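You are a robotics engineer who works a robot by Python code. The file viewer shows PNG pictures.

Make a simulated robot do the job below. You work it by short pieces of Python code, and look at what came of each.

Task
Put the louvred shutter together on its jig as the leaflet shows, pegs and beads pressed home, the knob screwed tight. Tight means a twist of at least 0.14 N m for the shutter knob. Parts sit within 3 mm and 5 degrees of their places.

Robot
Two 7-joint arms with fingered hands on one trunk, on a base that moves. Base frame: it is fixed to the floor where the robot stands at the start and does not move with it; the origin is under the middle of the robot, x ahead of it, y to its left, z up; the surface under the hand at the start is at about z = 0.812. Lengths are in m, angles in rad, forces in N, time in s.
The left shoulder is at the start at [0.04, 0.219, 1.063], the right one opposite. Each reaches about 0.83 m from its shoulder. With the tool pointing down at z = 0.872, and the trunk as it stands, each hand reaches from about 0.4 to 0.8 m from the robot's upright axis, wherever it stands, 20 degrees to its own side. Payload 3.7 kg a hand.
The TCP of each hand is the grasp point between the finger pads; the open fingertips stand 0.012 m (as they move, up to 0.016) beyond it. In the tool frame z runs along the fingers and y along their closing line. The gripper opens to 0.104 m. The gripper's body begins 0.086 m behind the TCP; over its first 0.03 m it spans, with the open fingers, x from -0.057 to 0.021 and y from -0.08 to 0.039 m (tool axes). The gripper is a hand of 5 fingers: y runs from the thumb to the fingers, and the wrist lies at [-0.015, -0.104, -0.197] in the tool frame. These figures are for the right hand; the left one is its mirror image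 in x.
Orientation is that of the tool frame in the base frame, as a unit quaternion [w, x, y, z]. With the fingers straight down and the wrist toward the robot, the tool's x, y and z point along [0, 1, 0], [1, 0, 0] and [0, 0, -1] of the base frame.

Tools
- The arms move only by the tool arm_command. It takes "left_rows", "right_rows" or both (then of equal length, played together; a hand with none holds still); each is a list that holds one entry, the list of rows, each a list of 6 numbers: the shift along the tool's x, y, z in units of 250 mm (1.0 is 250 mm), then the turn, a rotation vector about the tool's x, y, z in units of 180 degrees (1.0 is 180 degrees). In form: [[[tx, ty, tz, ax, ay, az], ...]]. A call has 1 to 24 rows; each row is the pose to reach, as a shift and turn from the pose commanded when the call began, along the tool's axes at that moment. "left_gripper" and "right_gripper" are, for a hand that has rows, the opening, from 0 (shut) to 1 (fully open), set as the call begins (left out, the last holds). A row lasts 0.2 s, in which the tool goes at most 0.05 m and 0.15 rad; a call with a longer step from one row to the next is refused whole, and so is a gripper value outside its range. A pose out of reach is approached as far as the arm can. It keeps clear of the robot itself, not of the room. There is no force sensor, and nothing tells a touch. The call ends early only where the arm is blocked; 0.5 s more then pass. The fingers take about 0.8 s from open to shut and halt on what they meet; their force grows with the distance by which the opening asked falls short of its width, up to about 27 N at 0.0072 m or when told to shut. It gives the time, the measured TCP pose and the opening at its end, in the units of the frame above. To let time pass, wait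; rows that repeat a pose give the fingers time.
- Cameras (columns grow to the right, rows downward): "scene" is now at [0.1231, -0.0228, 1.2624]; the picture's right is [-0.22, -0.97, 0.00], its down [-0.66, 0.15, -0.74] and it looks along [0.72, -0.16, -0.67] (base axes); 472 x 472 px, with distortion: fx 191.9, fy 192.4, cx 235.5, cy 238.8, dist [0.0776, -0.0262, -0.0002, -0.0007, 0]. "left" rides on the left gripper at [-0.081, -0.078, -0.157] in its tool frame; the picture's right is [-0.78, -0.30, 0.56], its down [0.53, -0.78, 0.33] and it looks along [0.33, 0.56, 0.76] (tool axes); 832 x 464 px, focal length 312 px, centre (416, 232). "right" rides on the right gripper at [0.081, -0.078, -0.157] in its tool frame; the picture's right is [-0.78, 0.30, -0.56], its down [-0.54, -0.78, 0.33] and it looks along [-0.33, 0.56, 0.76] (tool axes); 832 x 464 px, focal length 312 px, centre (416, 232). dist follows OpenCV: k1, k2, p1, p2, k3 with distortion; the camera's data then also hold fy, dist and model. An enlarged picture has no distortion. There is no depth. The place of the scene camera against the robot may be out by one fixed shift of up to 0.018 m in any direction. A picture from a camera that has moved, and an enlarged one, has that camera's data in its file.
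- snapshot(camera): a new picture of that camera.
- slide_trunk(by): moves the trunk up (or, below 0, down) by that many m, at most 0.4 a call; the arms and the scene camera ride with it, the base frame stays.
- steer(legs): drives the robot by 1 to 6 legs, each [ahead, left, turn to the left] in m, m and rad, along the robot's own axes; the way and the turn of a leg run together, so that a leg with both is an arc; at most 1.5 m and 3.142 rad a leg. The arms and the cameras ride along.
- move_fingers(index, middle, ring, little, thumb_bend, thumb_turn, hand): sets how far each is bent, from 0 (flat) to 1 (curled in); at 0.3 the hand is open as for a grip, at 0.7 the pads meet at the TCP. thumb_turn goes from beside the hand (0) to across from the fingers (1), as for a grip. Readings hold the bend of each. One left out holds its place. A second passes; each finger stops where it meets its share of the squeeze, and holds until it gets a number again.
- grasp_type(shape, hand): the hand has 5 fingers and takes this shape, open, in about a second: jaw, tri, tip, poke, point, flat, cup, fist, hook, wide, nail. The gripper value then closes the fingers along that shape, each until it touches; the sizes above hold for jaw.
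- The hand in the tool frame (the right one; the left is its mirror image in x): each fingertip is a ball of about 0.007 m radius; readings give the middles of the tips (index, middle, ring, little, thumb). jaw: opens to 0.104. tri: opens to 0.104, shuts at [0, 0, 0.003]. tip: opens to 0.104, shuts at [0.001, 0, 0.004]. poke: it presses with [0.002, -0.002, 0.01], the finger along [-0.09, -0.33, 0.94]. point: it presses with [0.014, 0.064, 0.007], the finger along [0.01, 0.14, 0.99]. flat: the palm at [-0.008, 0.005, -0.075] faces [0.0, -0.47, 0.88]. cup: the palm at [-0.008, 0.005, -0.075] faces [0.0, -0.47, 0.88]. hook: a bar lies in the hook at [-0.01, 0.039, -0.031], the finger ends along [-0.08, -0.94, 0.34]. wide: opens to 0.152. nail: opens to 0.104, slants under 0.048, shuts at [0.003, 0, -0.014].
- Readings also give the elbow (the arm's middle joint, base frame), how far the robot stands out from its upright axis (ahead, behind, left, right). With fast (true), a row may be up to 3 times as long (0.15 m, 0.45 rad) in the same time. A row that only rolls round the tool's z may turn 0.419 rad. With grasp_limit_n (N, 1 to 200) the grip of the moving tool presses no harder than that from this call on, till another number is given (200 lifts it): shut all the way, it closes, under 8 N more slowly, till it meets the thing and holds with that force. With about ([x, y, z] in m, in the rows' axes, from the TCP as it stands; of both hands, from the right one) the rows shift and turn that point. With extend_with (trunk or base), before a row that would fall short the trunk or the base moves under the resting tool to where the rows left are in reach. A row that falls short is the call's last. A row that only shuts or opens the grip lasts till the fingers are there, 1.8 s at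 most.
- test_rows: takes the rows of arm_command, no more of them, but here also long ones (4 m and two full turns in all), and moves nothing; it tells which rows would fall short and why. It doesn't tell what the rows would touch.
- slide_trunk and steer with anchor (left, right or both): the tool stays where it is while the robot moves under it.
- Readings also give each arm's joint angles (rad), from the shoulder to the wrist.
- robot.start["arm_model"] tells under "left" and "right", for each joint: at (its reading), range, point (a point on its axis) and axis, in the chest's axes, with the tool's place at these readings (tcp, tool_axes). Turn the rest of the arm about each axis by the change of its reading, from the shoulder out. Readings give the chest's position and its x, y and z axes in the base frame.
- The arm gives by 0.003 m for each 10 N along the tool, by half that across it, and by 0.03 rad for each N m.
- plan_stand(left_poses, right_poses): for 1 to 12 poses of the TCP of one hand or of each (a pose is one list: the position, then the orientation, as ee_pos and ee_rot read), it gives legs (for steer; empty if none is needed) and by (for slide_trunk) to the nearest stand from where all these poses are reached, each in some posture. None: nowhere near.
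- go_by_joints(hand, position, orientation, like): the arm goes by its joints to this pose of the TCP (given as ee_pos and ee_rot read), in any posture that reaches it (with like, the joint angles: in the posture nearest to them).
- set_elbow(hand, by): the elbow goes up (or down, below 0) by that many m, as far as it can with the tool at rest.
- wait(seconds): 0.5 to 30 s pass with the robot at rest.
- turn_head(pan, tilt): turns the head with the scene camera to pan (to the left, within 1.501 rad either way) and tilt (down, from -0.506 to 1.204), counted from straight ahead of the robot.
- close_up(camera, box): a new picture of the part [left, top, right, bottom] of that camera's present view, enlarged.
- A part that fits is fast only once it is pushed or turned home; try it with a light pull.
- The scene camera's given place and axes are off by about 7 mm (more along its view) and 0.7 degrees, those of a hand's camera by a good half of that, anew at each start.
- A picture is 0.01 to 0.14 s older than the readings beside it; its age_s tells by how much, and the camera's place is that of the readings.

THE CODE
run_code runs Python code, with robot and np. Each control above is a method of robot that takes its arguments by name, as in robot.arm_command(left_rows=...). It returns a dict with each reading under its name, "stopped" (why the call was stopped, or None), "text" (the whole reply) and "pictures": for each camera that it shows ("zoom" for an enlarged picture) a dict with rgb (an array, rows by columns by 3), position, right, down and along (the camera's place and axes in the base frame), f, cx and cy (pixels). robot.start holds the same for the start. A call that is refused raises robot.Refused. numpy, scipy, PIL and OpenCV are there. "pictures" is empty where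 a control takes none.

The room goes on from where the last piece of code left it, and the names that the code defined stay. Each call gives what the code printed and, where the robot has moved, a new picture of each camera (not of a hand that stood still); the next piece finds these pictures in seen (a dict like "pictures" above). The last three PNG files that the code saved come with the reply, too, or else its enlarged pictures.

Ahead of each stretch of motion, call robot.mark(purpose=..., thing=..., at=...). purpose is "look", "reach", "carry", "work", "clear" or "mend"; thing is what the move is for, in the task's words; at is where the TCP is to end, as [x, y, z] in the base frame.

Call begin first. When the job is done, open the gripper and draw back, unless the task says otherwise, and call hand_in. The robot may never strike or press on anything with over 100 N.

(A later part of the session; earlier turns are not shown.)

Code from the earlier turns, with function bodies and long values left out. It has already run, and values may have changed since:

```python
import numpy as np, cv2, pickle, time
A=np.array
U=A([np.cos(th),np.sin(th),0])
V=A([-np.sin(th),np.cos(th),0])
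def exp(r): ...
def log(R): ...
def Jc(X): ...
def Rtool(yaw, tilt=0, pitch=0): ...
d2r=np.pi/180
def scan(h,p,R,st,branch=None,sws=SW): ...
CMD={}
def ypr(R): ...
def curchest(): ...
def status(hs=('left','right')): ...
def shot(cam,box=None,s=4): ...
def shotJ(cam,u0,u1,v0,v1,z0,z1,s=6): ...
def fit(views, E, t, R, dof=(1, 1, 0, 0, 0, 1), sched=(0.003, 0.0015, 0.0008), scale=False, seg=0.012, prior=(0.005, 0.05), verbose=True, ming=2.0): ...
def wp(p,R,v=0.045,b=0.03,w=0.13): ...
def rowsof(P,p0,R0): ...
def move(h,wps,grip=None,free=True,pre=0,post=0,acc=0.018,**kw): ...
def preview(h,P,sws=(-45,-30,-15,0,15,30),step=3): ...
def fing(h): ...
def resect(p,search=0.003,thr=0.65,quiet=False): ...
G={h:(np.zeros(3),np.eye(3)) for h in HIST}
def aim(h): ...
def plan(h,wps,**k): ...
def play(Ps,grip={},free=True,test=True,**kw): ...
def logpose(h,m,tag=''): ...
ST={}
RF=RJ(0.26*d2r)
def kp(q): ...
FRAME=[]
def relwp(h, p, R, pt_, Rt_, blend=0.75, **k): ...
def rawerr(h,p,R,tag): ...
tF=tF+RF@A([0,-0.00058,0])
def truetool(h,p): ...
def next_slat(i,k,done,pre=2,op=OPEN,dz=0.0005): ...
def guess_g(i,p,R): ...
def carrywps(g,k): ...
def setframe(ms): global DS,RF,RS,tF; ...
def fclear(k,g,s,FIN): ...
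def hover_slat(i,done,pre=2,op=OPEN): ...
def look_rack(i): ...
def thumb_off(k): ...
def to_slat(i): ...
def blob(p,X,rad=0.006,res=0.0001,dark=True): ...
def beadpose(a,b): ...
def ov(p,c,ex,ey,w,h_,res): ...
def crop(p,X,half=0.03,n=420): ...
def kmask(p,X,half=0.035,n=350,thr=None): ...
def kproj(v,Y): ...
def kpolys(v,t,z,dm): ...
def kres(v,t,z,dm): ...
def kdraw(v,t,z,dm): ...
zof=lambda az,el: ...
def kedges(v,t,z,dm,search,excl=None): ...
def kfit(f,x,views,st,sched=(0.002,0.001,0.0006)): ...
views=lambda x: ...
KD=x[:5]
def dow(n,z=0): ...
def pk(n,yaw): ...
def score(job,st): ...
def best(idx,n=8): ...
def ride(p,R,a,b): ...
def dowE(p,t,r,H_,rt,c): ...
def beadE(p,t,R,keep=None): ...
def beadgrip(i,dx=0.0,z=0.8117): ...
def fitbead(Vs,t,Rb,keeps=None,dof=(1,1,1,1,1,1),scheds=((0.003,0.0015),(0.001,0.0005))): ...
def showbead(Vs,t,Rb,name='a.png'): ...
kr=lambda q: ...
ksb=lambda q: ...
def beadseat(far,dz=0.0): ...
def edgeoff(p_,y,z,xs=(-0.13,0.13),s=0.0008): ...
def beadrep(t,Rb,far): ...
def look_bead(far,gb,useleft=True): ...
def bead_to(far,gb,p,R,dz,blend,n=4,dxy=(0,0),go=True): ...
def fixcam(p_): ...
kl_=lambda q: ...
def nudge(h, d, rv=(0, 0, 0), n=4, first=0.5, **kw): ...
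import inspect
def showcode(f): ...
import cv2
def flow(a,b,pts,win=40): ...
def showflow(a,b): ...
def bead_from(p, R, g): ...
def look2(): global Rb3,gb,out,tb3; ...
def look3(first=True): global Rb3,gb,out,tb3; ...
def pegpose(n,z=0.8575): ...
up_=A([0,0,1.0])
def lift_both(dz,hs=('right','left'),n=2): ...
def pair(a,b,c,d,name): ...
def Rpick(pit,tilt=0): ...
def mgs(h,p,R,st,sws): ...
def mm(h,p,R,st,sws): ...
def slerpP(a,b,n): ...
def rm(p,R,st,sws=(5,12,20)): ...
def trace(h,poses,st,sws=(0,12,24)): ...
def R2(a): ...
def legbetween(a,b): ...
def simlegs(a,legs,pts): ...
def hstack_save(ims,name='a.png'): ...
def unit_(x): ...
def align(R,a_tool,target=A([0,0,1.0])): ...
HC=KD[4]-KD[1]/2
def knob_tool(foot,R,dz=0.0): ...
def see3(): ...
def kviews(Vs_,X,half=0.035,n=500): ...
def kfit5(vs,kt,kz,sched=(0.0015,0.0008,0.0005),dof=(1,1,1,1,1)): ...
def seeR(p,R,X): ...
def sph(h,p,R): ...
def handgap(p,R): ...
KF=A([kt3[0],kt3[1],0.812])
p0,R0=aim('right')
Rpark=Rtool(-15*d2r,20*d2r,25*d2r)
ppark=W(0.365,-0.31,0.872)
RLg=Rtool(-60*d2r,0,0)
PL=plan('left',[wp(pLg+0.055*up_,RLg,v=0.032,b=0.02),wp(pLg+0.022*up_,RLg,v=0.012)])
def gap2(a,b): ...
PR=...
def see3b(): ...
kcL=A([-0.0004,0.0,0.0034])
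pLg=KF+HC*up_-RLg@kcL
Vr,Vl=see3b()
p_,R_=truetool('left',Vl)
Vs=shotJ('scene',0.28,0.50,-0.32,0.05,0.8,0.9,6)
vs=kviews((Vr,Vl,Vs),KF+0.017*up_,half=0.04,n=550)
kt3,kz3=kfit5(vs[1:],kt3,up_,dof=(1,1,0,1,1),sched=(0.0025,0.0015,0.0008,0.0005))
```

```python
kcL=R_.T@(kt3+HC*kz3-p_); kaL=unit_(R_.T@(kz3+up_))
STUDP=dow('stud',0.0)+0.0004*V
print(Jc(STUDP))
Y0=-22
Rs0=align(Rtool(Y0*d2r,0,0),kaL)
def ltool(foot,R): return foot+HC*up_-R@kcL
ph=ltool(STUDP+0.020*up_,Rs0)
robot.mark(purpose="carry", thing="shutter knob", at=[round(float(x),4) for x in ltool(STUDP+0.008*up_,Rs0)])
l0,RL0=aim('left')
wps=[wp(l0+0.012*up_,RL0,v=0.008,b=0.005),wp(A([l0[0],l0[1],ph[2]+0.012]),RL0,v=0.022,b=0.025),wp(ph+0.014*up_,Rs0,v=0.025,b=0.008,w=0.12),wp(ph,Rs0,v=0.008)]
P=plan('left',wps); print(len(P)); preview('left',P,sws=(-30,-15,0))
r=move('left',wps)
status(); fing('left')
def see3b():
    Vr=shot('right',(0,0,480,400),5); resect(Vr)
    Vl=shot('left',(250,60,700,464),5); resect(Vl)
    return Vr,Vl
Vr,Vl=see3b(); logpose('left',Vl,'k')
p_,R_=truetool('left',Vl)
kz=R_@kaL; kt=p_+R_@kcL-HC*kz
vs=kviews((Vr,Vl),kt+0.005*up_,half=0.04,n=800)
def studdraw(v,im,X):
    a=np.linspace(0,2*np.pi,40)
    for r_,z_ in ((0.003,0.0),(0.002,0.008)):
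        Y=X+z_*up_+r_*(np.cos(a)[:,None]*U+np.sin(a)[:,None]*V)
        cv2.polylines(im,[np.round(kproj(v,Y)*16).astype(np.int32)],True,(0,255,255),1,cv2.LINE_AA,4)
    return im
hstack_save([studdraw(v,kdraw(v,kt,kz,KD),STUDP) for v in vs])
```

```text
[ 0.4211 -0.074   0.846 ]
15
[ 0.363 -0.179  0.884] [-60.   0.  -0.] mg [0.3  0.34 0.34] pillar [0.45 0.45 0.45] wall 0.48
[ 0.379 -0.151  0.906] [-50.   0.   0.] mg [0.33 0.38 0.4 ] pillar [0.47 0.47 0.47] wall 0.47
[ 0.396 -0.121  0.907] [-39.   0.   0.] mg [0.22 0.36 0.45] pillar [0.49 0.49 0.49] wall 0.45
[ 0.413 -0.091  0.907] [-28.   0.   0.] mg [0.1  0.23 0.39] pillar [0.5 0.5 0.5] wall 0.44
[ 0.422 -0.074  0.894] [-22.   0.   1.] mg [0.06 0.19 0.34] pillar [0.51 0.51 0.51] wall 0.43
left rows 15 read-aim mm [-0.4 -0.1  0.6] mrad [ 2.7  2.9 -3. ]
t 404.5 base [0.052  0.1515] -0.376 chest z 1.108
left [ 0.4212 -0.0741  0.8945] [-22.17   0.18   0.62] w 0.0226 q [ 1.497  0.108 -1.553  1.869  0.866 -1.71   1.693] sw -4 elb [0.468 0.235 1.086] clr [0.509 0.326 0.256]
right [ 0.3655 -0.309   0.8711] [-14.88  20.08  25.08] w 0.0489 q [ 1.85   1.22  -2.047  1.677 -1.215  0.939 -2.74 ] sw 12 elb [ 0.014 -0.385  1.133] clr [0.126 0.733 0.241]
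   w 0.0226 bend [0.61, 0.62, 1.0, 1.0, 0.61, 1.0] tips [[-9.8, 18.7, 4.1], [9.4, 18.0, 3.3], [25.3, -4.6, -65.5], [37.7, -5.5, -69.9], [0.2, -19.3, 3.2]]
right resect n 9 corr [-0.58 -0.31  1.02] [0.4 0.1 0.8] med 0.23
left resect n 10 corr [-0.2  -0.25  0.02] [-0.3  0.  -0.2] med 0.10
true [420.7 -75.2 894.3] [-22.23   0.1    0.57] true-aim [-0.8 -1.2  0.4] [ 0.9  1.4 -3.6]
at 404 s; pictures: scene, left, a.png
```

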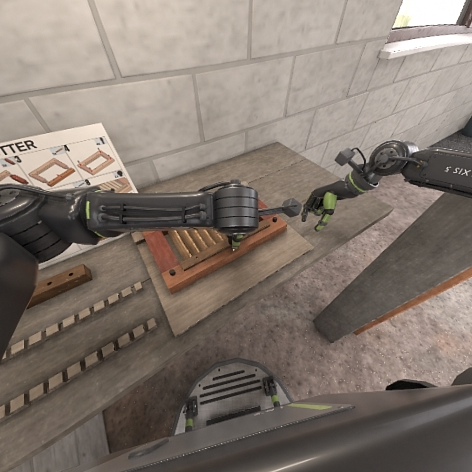

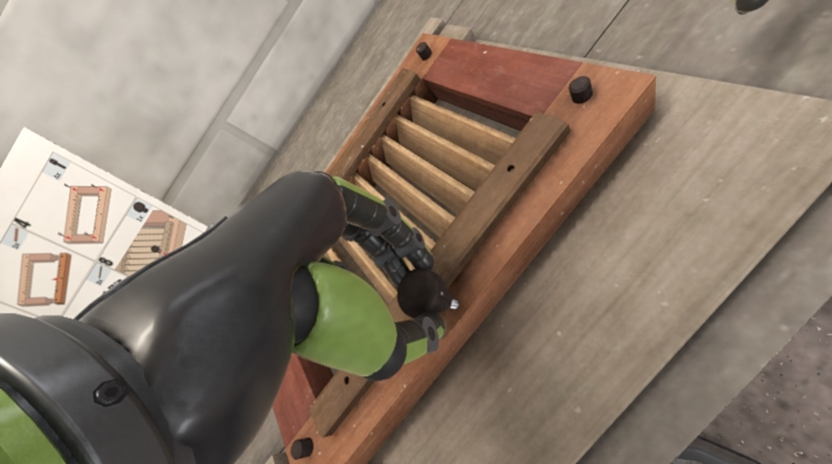

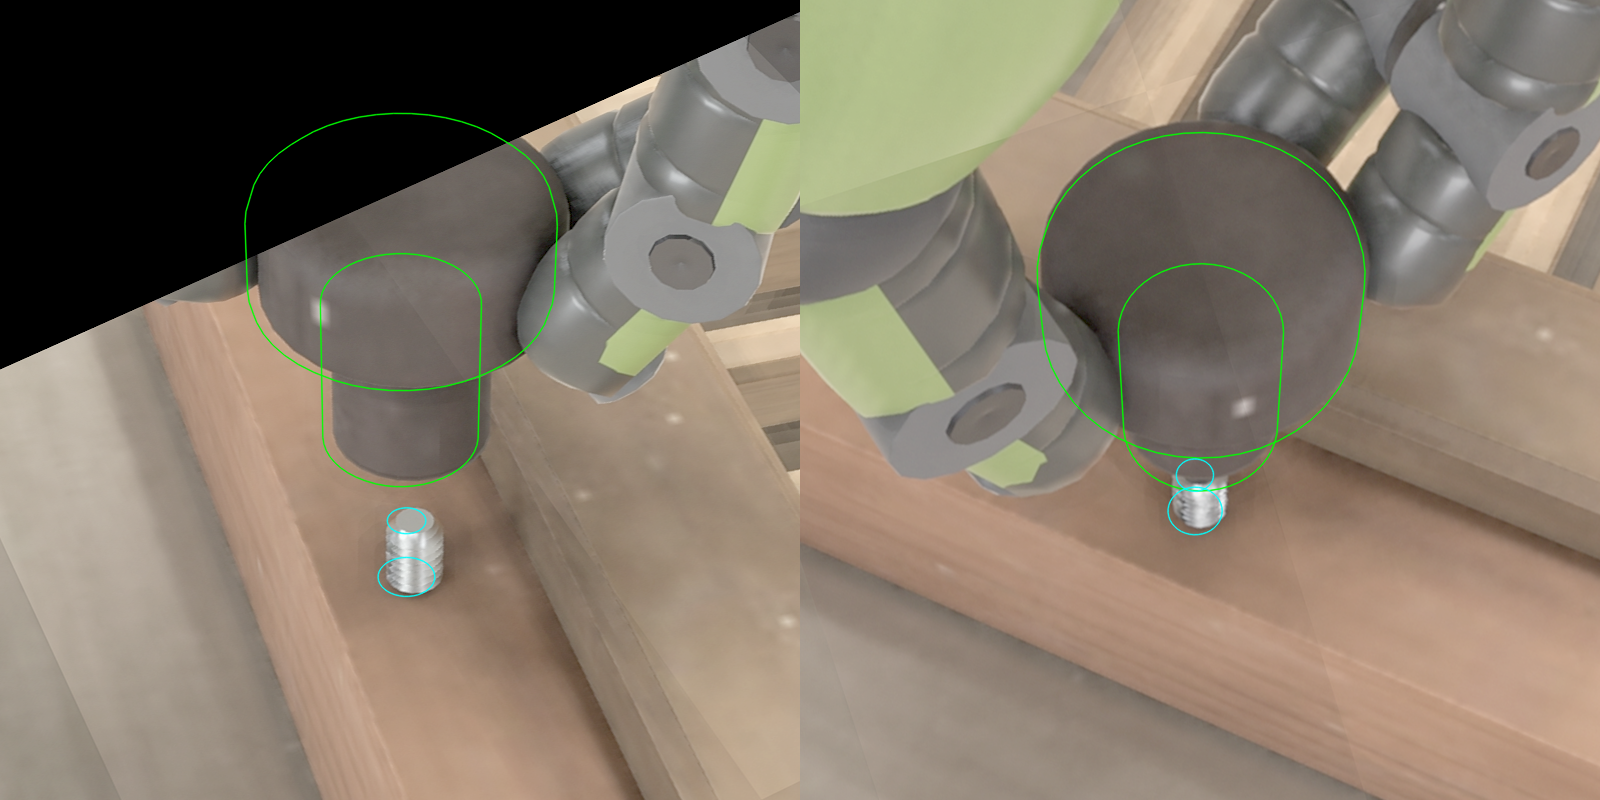

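```python
def see3b():
    a=shot('right',(0,0,832,464),3); resect(a)
    b=shot('left',(250,0,832,464),3); resect(b)
    Vr=shot('right',(0,30,130,200),6); Vl=shot('left',(370,230,500,360),6)
    return Vr,Vl
Vr,Vl=see3b()
print(Vr['pid'],Vl['pid'])
p_,R_=truetool('left',Vl)
kz=R_@kaL; kt=p_+R_@kcL-HC*kz
vs=kviews((Vr,Vl),kt+0.005*up_,half=0.04,n=800)
kt3,kz3=kfit5(vs,kt,kz,sched=(0.002,0.0012,0.0008,0.0005))
print('in tool',R_.T@(kt3+HC*kz3-p_)*1000,R_.T@kz3)
v2=kviews((Vr,Vl),STUDP+0.004*up_,half=0.01,n=400)
hstack_save([studdraw(v,kdraw(v,kt3,kz3,KD),STUDP) for v in vs])
hstack_save([studdraw(v,np.ascontiguousarray(v['im']).astype(np.uint8),STUDP) for v in v2],'b.png')
```

```text
right resect n 33 corr [-0.61 -0.16  1.3 ] [-1.  -0.8  0.8] med 0.45
left resect n 19 corr [-0.2  -0.24  0.02] [-0.4 -0.  -0.2] med 0.16
268 269
kfit mad 0.064 n 234  foot [421.4 -74.6 866.8] lean [-0.5 -0.9]
in tool [0.3453 0.3764 3.1688] [-0.0085 -0.0038 -1.    ]
at 404 s; pictures: a.png, b.png
```

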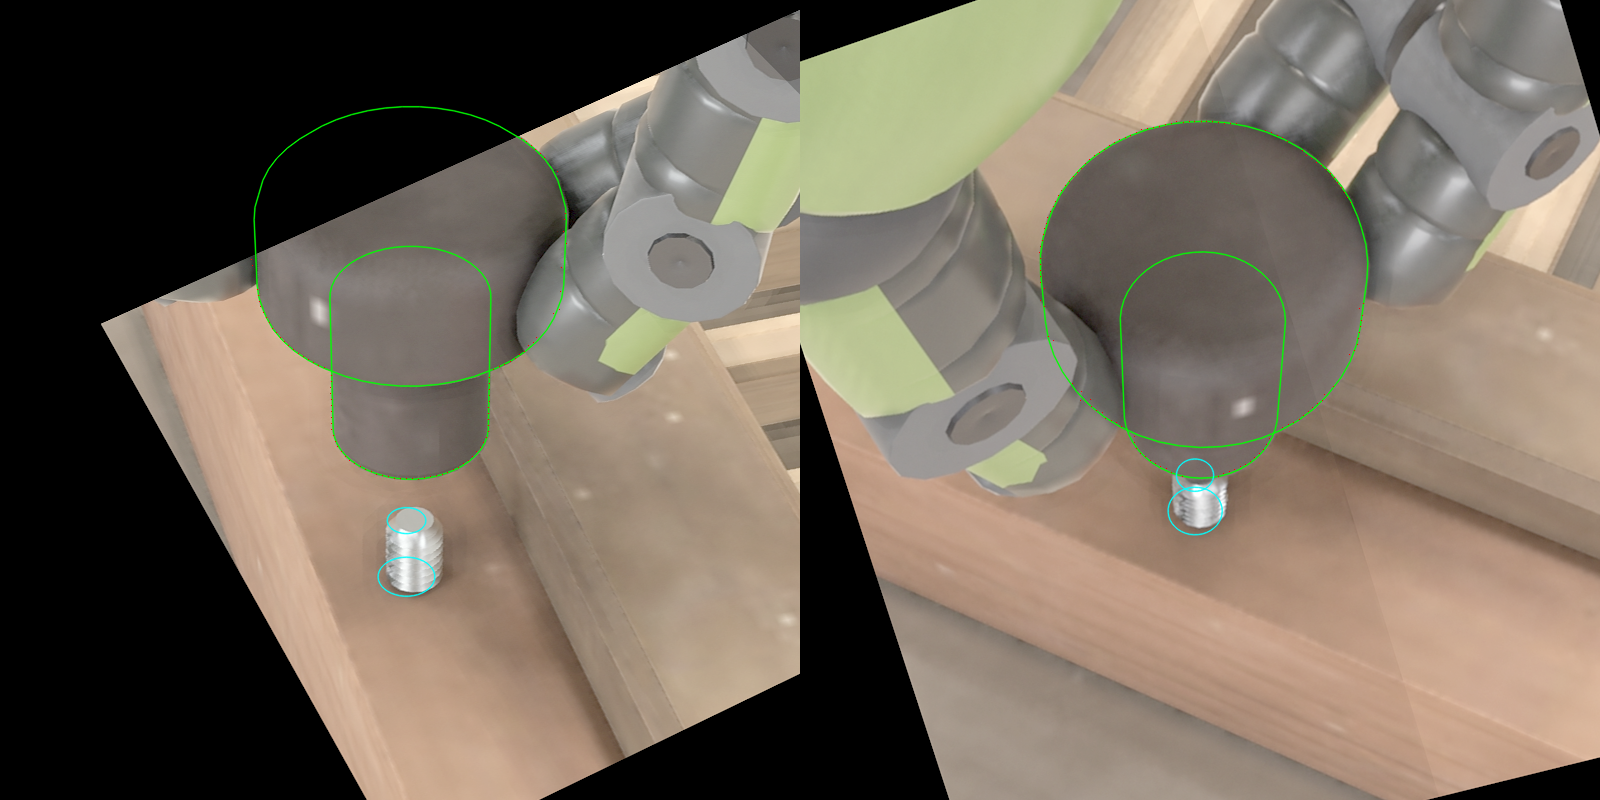

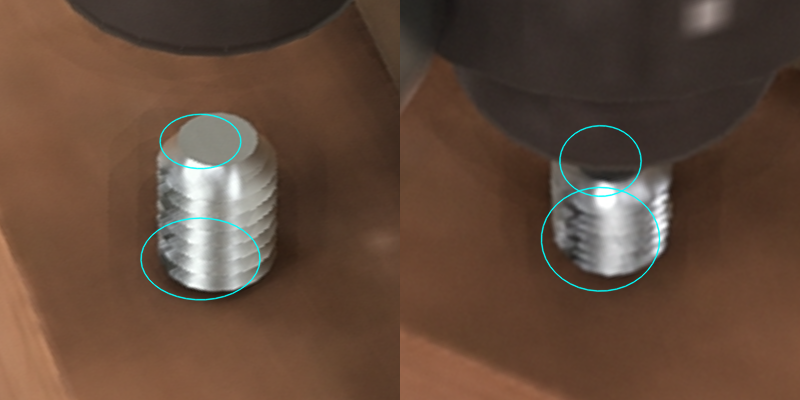

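```python
M_=np.array([[v['ex']@U,v['ex']@V] for v in v2]); d_=np.linalg.solve(M_,A([0.00085,0.00055]))
print(M_,d_*1000)
STUD2=STUDP+d_[0]*U+d_[1]*V
print('knob foot from stud',np.round([(kt3-STUD2)@U*1000,(kt3-STUD2)@V*1000,(kt3-STUD2)[2]*1000],2))
kcL=R_.T@(kt3+HC*kz3-p_); kaL=unit_(R_.T@kz3)
Rs0=align(Rtool(Y0*d2r,0,0),kaL)
tgt=ltool(STUD2+0.0102*up_,Rs0)
r=move('left',[relwp('left',p_,R_,tgt,Rs0,blend=0.8,v=0.004)],free=False)
def look_knob(dof=(1,1,1,1,1),name='a.png',start=None):
    global Vr,Vl,p_,R_,kt3,kz3,vs
    Vr,Vl=see3b()
    p_,R_=truetool('left',Vl)
    kz=R_@kaL; kt=p_+R_@kcL-HC*kz
    if start is not None: kt,kz=start
    vs=kviews((Vr,Vl),STUD2+0.018*up_,half=0.035,n=800)
    kt3,kz3=kfit5(vs,kt,kz,sched=(0.0015,0.0008,0.0005),dof=dof)
    print('knob foot from stud',np.round([(kt3-STUD2)@U*1000,(kt3-STUD2)@V*1000,(kt3-STUD2)[2]*1000],2),'in tool',np.round(R_.T@(kt3+HC*kz3-p_)*1000,2),np.round(R_.T@kz3,3))
    rawerr('left',p_,R_,'k')
    hstack_save([studdraw(v,kdraw(v,kt3,kz3,KD),STUD2) for v in vs],name)
look_knob()
```

```text
[[ 0.9599 -0.2805]
 [ 0.4371 -0.8994]] [ 0.8238 -0.2111]
knob foot from stud [-0.56 -0.36 20.8 ]
left rows 3 read-aim mm [-1.2  0.6 -0.1] mrad [-2.2 -0.3  1.8]
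right resect n 32 corr [-0.49 -0.16  1.21] [-1.  -0.5  0.9] med 0.34
left resect n 21 corr [-1.48 -0.51  0.34] [ 0.1  0.3 -1.4] med 0.23
kfit mad 0.057 n 296  foot [421.7 -74.2 855.8] lean [-0.4  0.2]
knob foot from stud [-0.27  0.01  9.76] in tool [0.34 0.38 3.13] [-0.011 -0.007 -1.   ]
k true-CMD [-1.6 -0.7 -0. ] [-4.9 -5.3 -3.1]
at 405 s; pictures: scene, left, a.png
```

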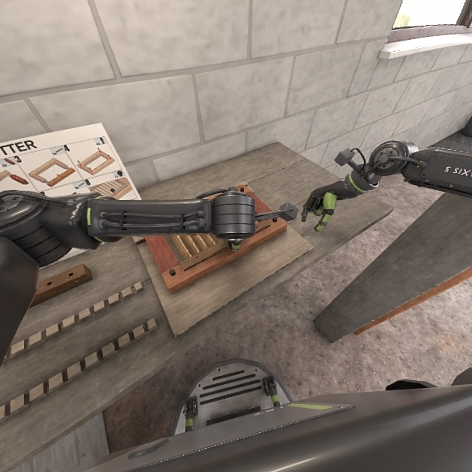

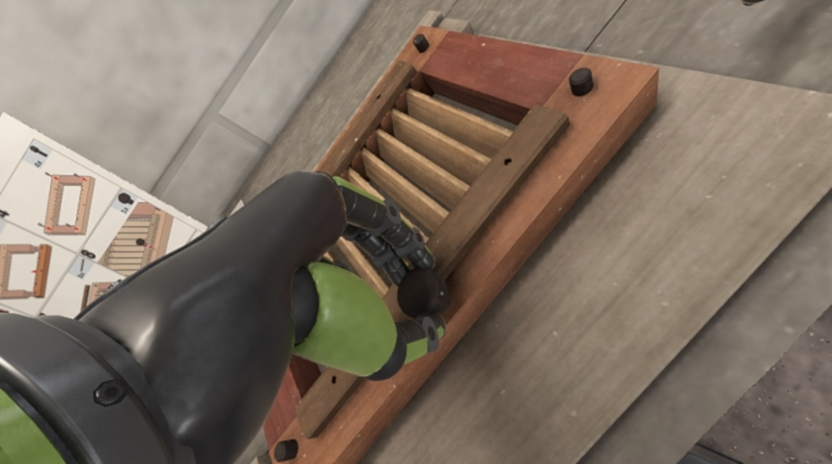

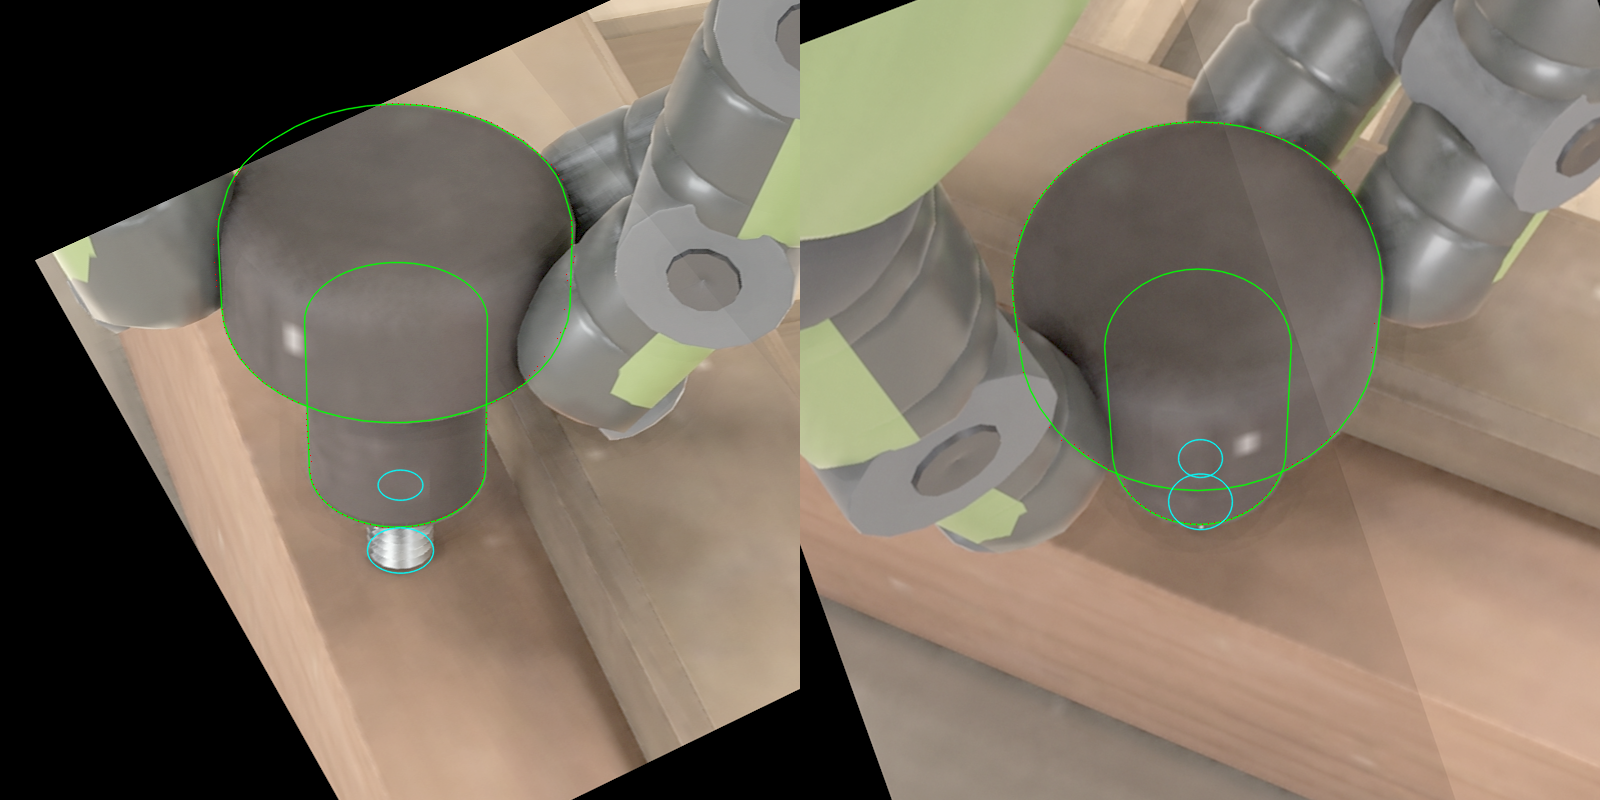

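```python
r=nudge('left',A([0,0,-0.0055])+0.0002*U,n=4,first=0.4)
look_knob(); fing('left')
print({k:v for k,v in ST.items() if 'allow' in k})
```

```text
left rows 4 read-aim mm [-0.4  0.2 -0.8] mrad [ 0.6 -0.6  1.7]
right resect n 31 corr [-0.52 -0.16  1.22] [-1.  -0.6  1. ] med 0.43
left resect n 10 corr [-1.03  0.08 -0.75] [-0.1  0.1 -1. ] med 0.16
kfit mad 0.045 n 318  foot [422.  -74.2 850. ] lean [-0.1 -0.3]
knob foot from stud [0.08 0.   4.03] in tool [ 0.21 -0.04  3.6 ] [-0.014  0.001 -1.   ]
k true-CMD [-0.9 -0.9  0.2] [-3.1 -6.8 -3.2]
   w 0.0221 bend [0.62, 0.62, 1.0, 1.0, 0.61, 1.0] tips [[-9.8, 18.7, 4.1], [7.8, 18.2, 4.3], [25.2, -3.1, -64.6], [37.7, -5.5, -69.9], [-0.1, -20.2, 2.7]]
{"left joints allow a turn about the tool's z of": [4.014, -1.745]}
at 407 s; pictures: scene, left, a.png
```

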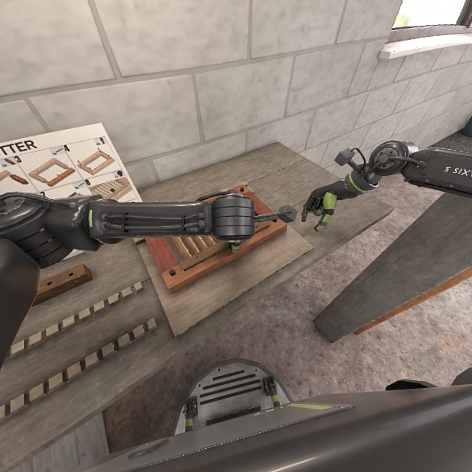

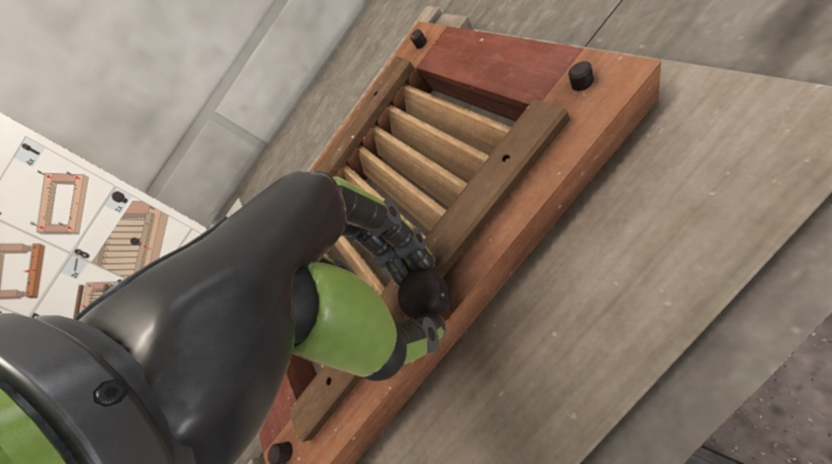

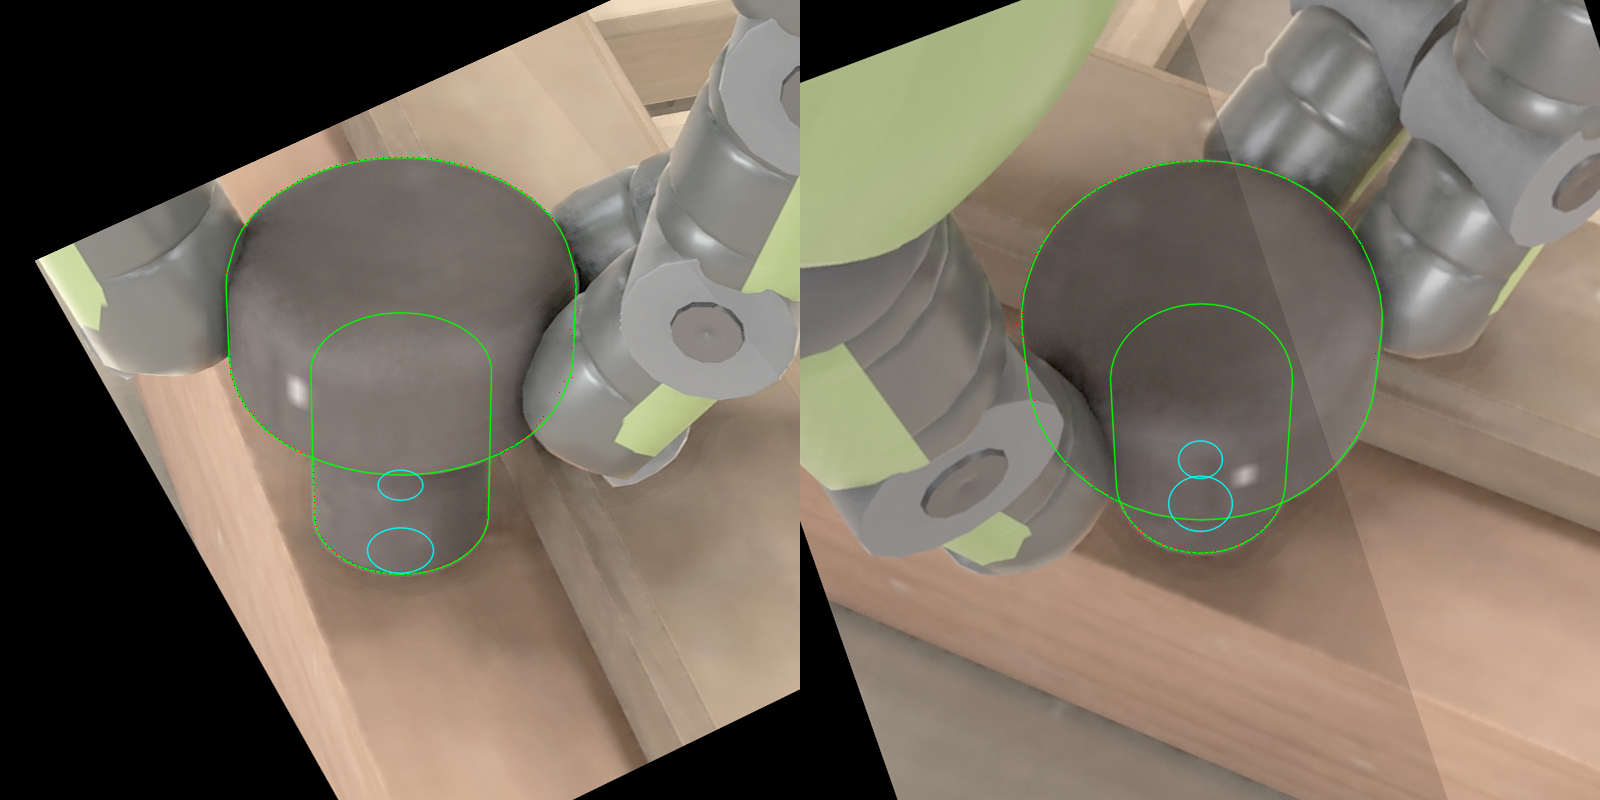

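```python
r=nudge('left',A([0,0,-0.0035]),n=3,first=0.5)
look_knob(); fing('left')
```

```text
left rows 3 read-aim mm [-0.6 -0.2  1.7] mrad [-4.1 -4.4  1.8]
right resect n 29 corr [-0.51 -0.16  1.22] [-1.1 -0.6  0.9] med 0.31
left resect n 22 corr [-0.17  0.23  0.45] [-0.1 -1.4 -0.7] med 0.16
kfit mad 0.047 n 313  foot [421.9 -74.2 849.8] lean [-0.3 -0.3]
knob foot from stud [-0.02  0.04  3.83] in tool [ 0.04 -0.13  2.91] [-0.018 -0.001 -1.   ]
k true-CMD [-1.  -0.8  2.8] [-6.6 -7.1 -3. ]
   w 0.0222 bend [0.62, 0.62, 1.0, 1.0, 0.61, 1.0] tips [[-9.8, 18.7, 4.1], [7.8, 18.2, 4.3], [25.2, -3.1, -64.6], [37.7, -5.5, -69.9], [-0.1, -20.2, 2.7]]
at 408 s; pictures: scene, a.png
```

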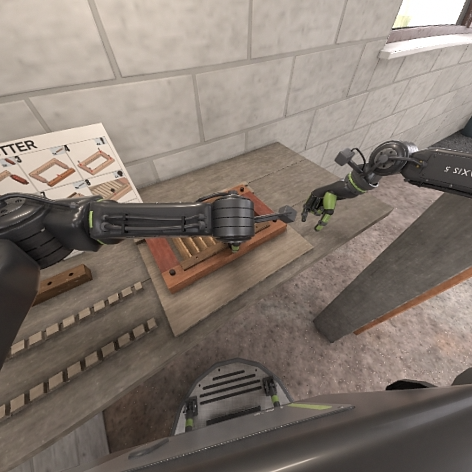

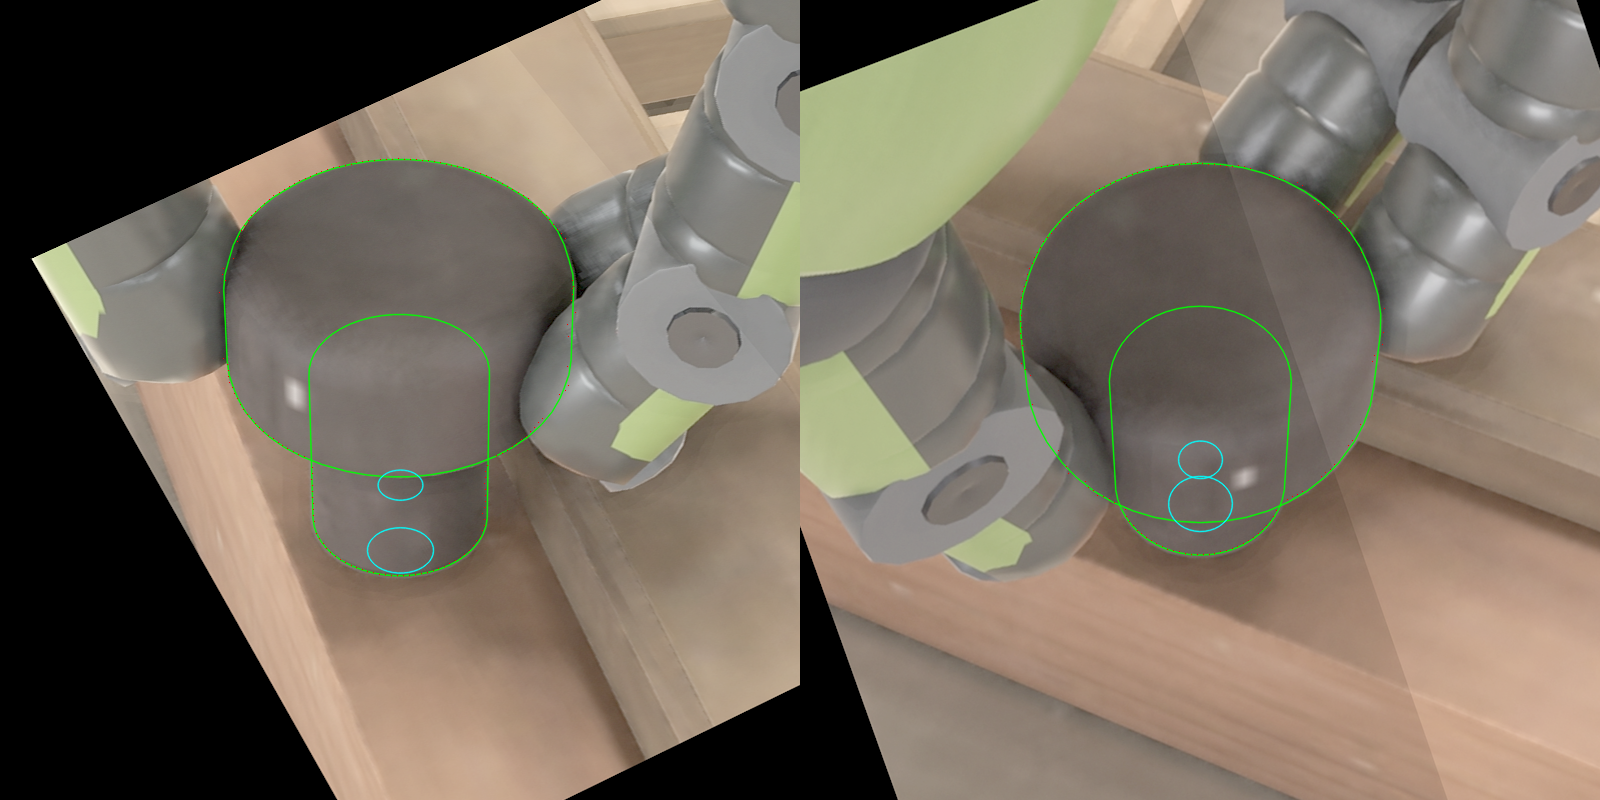

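```python
pa,Ra=aim('left'); print(Jc(pa),ypr(Ra),Jc(p_),ypr(R_))
def stroke_rows(y0,y1,pa,Ra,step=0.14,dz=0.0,level=True):
    n=int(np.ceil(abs(y1-y0)*d2r/step))+1
    fr=np.r_[0.5,np.ones(n-2),0.5]; fr=np.cumsum(fr)/fr.sum()
    E=log(Ra@Rtool(y0*d2r,0,0).T)
    out=[]
    for i,f in enumerate(fr):
        y=y0+(y1-y0)*f
        R=exp(E*max(0,1-(i+1)/6))@Rtool(y*d2r,0,0)
        out.append((pa+dz*f*up_,R))
    return out
def to_cmd(h,poses):
    g=G[h]
    return [plan_one(h,p,R) for p,R in poses]
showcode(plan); print(G['left'])
y0=ypr(Ra)[0]
rows=stroke_rows(y0,y0-85,pa,Ra,dz=0.0006)
# map aim frame -> command frame with the present offset
def aim2cmd(h,poses):
    pa_,Ra_=aim(h); pc,Rc=CMD[h]
    Rg=Ra_@Rc.T
    return [(pc+Rg.T@(p-pa_),Rg.T@R) for p,R in poses]
P=aim2cmd('left',rows); print(len(P), np.linalg.norm(log(P[0][1]@CMD['left'][1].T)))
preview('left',P,sws=(-30,-15,0))
```

```text
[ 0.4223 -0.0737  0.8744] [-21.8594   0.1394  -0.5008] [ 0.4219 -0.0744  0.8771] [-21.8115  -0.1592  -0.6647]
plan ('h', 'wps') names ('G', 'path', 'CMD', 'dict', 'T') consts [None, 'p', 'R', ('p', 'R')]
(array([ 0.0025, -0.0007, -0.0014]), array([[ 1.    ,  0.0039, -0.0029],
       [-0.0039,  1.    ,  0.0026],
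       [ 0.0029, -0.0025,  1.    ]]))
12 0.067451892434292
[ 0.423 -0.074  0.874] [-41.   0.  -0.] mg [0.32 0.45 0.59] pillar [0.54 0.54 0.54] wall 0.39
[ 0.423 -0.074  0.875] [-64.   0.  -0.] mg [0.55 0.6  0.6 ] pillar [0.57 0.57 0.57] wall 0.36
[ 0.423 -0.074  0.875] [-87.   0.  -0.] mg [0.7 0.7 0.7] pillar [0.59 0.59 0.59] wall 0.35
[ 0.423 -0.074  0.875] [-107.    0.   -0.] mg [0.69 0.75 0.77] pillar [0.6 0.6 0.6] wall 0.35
at 408 s; pictures: none, as the robot has not moved
```

```python
robot.mark(purpose="work", thing="shutter knob (screw tight)", at=[round(float(x),4) for x in STUD2+(HC+0.003)*up_])
r=play({'left':P},free=False)
status()
look_knob(); fing('left')
def framechk(cams=('scene',)):
    Vs=shotJ('scene',0.36,0.70,-0.32,0.16,0.8,0.88,6); resect(Vs)
    a=shot('right',(0,0,480,300),4)
    for v_ in (Vs,a):
        t_,Rf_=fit([v_],FRAME,tF,RF,dof=(1,1,0,0,0,1),sched=(0.002,0.001,0.0005),verbose=False)[:2]
        print('frame',np.round(RF.T@(t_-tF)*1000,2)[:2],np.round(log(Rf_@RF.T)*1000,1)[2],end='  ')
    print()
    return Vs
Vs=framechk()
print({k:v for k,v in ST.items() if 'allow' in k})
```

```text
left rows 12 read-aim mm [-0.3  0.5  1.9] mrad [-4.1 -1.8  0.9]
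t 410.5 base [0.052  0.1516] -0.376 chest z 1.1049
left [ 0.422  -0.0732  0.8769] [-106.81   -0.2     0.17] w 0.0236 q [ 1.492  0.367 -1.573  1.695  1.611 -0.909 -0.199] sw -2 elb [0.484 0.316 1.082] clr [0.599 0.326 0.244]
right [ 0.3653 -0.3089  0.8713] [-14.88  20.08  25.08] w 0.0489 q [ 1.855  1.222 -2.046  1.676 -1.213  0.946 -2.74 ] sw 12 elb [ 0.012 -0.385  1.131] clr [0.125 0.733 0.24 ]
right resect n 35 corr [-0.54 -0.14  1.21] [-1.  -0.4  1.1] med 0.32
left resect n 27 corr [-0.12  0.1  -0.09] [-0.5  0.2  1.4] med 0.27
kfit mad 0.045 n 197  foot [421.9 -74.4 849.7] lean [-0.5  0.4]
knob foot from stud [-0.02 -0.21  3.7 ] in tool [-0.    0.37  2.46] [-0.008 -0.001 -1.   ]
k true-CMD [-1.1 -0.3  1.7] [-6.3 -5.2 -1.8]
   w 0.0236 bend [0.61, 0.62, 1.0, 1.0, 0.61, 1.0] tips [[-9.8, 18.7, 4.1], [8.6, 18.2, 3.6], [25.2, -3.1, -64.6], [37.7, -5.5, -69.9], [-0.2, -18.8, 2.9]]
scene resect n 78 corr [ 0.33  0.65 -0.03] [ 0.3 -0.2  0.2] med 0.25
frame [ 0.85 -0.12] -1.8  frame [ 0.85 -0.08] -1.8  
{"left joints allow a turn about the tool's z of": [2.618, -3.316]}
at 410 s; pictures: scene, left, a.png
```

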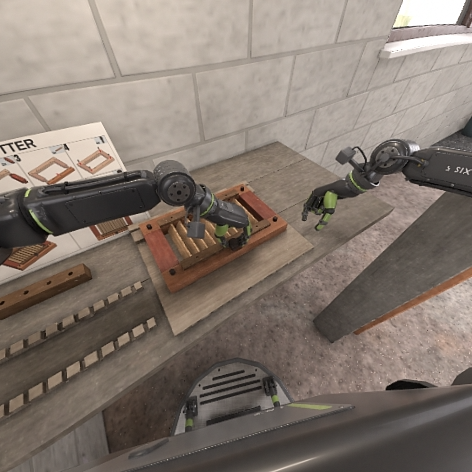

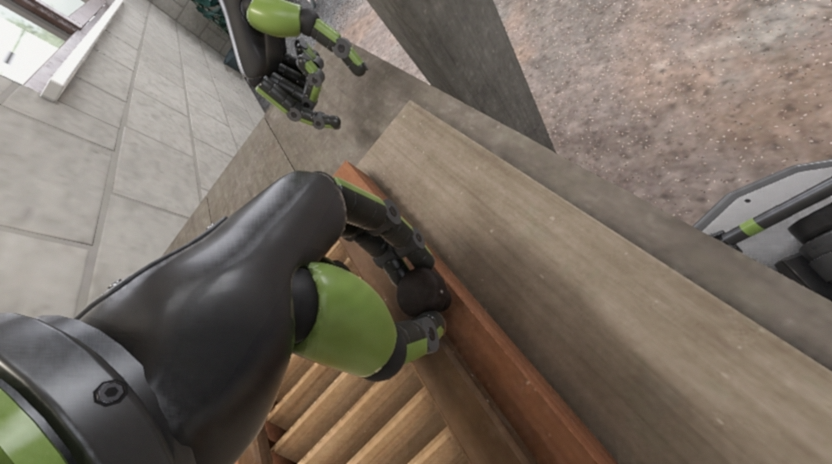

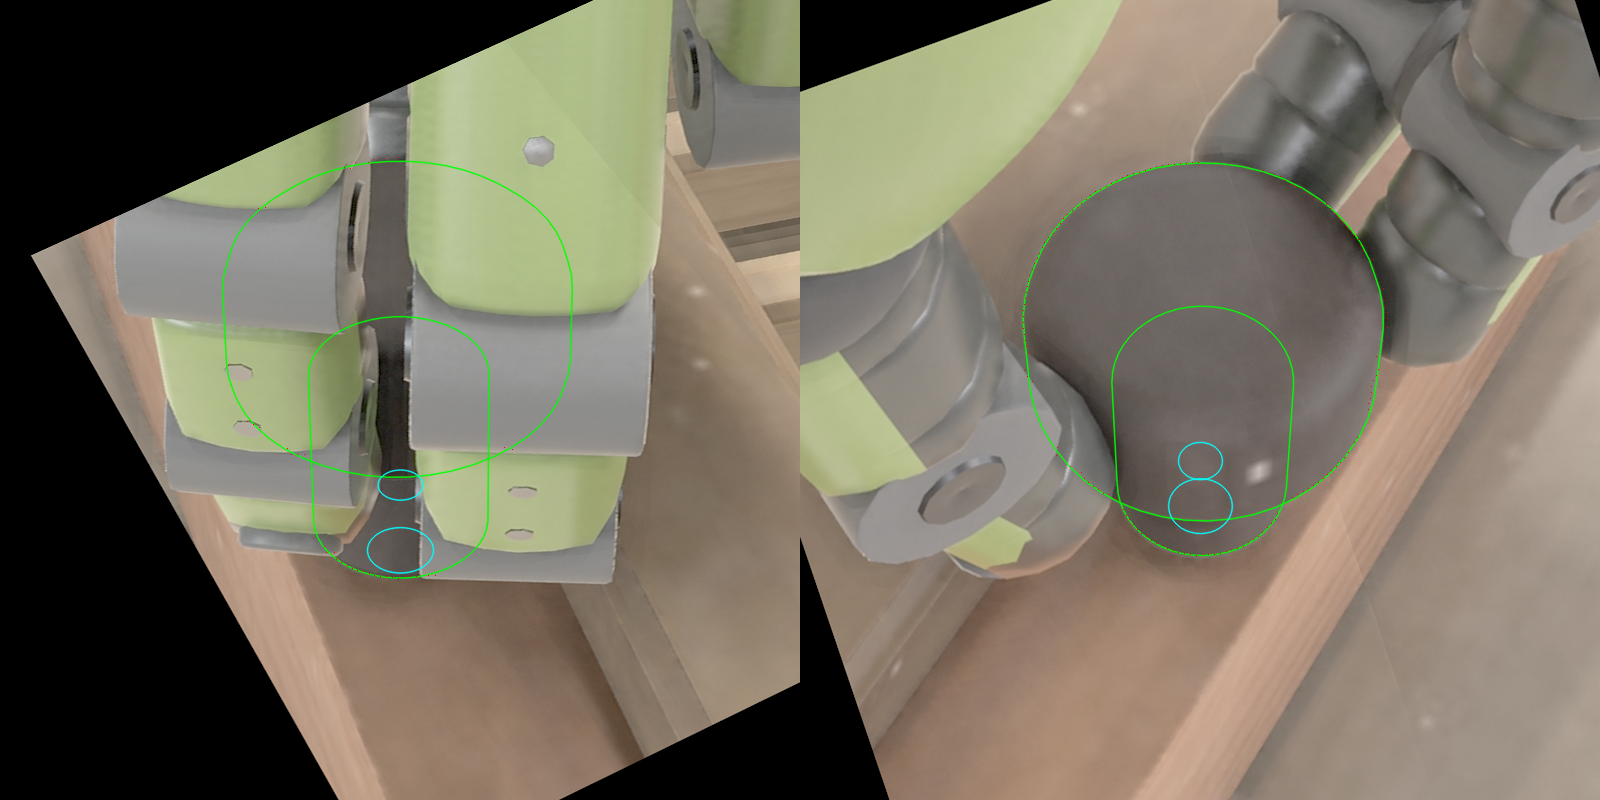

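```python
def rollP(deg,step,h='left'):
    pc,Rc=CMD[h]; a=abs(deg)*d2r
    n=max(2,int(np.ceil(a/step+1.0)))
    fr=np.r_[0.5,np.ones(n-2),0.5]; fr=np.cumsum(fr)/fr.sum()
    return [(pc,Rc@exp(A([0,0,np.sign(deg)*a*f]))) for f in fr]
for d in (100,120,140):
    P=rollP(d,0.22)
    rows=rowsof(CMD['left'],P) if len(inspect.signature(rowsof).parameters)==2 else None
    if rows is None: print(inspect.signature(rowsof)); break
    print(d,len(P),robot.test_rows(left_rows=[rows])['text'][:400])
for y in (-190,-200,-210,-220,-230,0,10,20,30):
    o=scan('left',CMD['left'][0],Rtool(y*d2r,0,0),curchest(),sws=np.array([-15,0,15,30.]))
    print(y, 'far' if o is None else (np.round(o['mg'],2),np.round(o['Q'][1],2)))
```

```text
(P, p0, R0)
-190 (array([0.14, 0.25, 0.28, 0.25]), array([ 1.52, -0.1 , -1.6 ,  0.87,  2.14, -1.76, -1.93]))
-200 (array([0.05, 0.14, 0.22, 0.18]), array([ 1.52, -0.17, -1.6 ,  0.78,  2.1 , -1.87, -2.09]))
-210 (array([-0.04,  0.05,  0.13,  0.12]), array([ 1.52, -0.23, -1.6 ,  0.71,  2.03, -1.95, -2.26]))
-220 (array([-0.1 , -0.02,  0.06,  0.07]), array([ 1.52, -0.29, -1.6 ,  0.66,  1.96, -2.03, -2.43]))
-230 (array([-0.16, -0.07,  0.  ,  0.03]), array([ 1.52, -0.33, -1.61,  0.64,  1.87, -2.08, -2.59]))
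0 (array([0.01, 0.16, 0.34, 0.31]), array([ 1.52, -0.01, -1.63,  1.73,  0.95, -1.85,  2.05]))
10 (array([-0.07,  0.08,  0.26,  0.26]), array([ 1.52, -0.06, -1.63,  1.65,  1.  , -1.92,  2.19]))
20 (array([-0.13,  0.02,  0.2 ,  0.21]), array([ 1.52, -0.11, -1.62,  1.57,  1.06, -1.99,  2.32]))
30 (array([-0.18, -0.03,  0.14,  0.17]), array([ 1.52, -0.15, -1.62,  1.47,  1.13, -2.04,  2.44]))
at 410 s; pictures: none, as the robot has not moved
```

```python
r=play({'left':rollP(88,0.22)},free=False)
status()
look_knob(); fing('left')
Vs=framechk()
```

```text
left rows 8 read-aim mm [ 0.1 -1.7  0.2] mrad [1.6 4.2 0.7]
t 412.6 base [0.052  0.1515] -0.376 chest z 1.1061
left [ 0.4224 -0.0754  0.8752] [165.18  -0.26  -0.03] w 0.0235 q [ 1.494 -0.134 -1.546  0.836  2.079 -1.831 -1.981] sw -3 elb [0.434 0.166 1.084] clr [0.511 0.327 0.244]
right [ 0.3655 -0.3088  0.8707] [-14.88  20.08  25.08] w 0.0489 q [ 1.852  1.218 -2.047  1.677 -1.216  0.941 -2.737] sw 12 elb [ 0.014 -0.386  1.132] clr [0.126 0.734 0.24 ]
right resect n 35 corr [-0.48 -0.27  1.17] [-0.8 -0.6  0.9] med 0.37
left resect n 6 corr [-1.11  0.32  0.84] [0.1 0.3 0.1] med 0.23
kfit mad 0.081 n 302  foot [421.9 -74.3 849.4] lean [-0.1 -0. ]
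knob foot from stud [-0.08 -0.12  3.43] in tool [0.75 1.08 2.44] [-0.001  0.006 -1.   ]
k true-CMD [ 0.2 -0.3  1.4] [ 1.   1.5 -3.7]
   w 0.0235 bend [0.61, 0.62, 1.0, 1.0, 0.61, 1.0] tips [[-9.8, 18.7, 4.1], [8.6, 18.2, 3.6], [25.2, -3.1, -64.6], [37.7, -5.5, -69.9], [0.9, -19.5, 3.6]]
scene resect n 77 corr [ 0.49  0.72 -0.  ] [-0.  -0.1  0.1] med 0.24
frame [ 0.49 -0.05] -0.7  frame [ 0.83 -0.09] -1.7
at 413 s; pictures: scene, left, a.png
```

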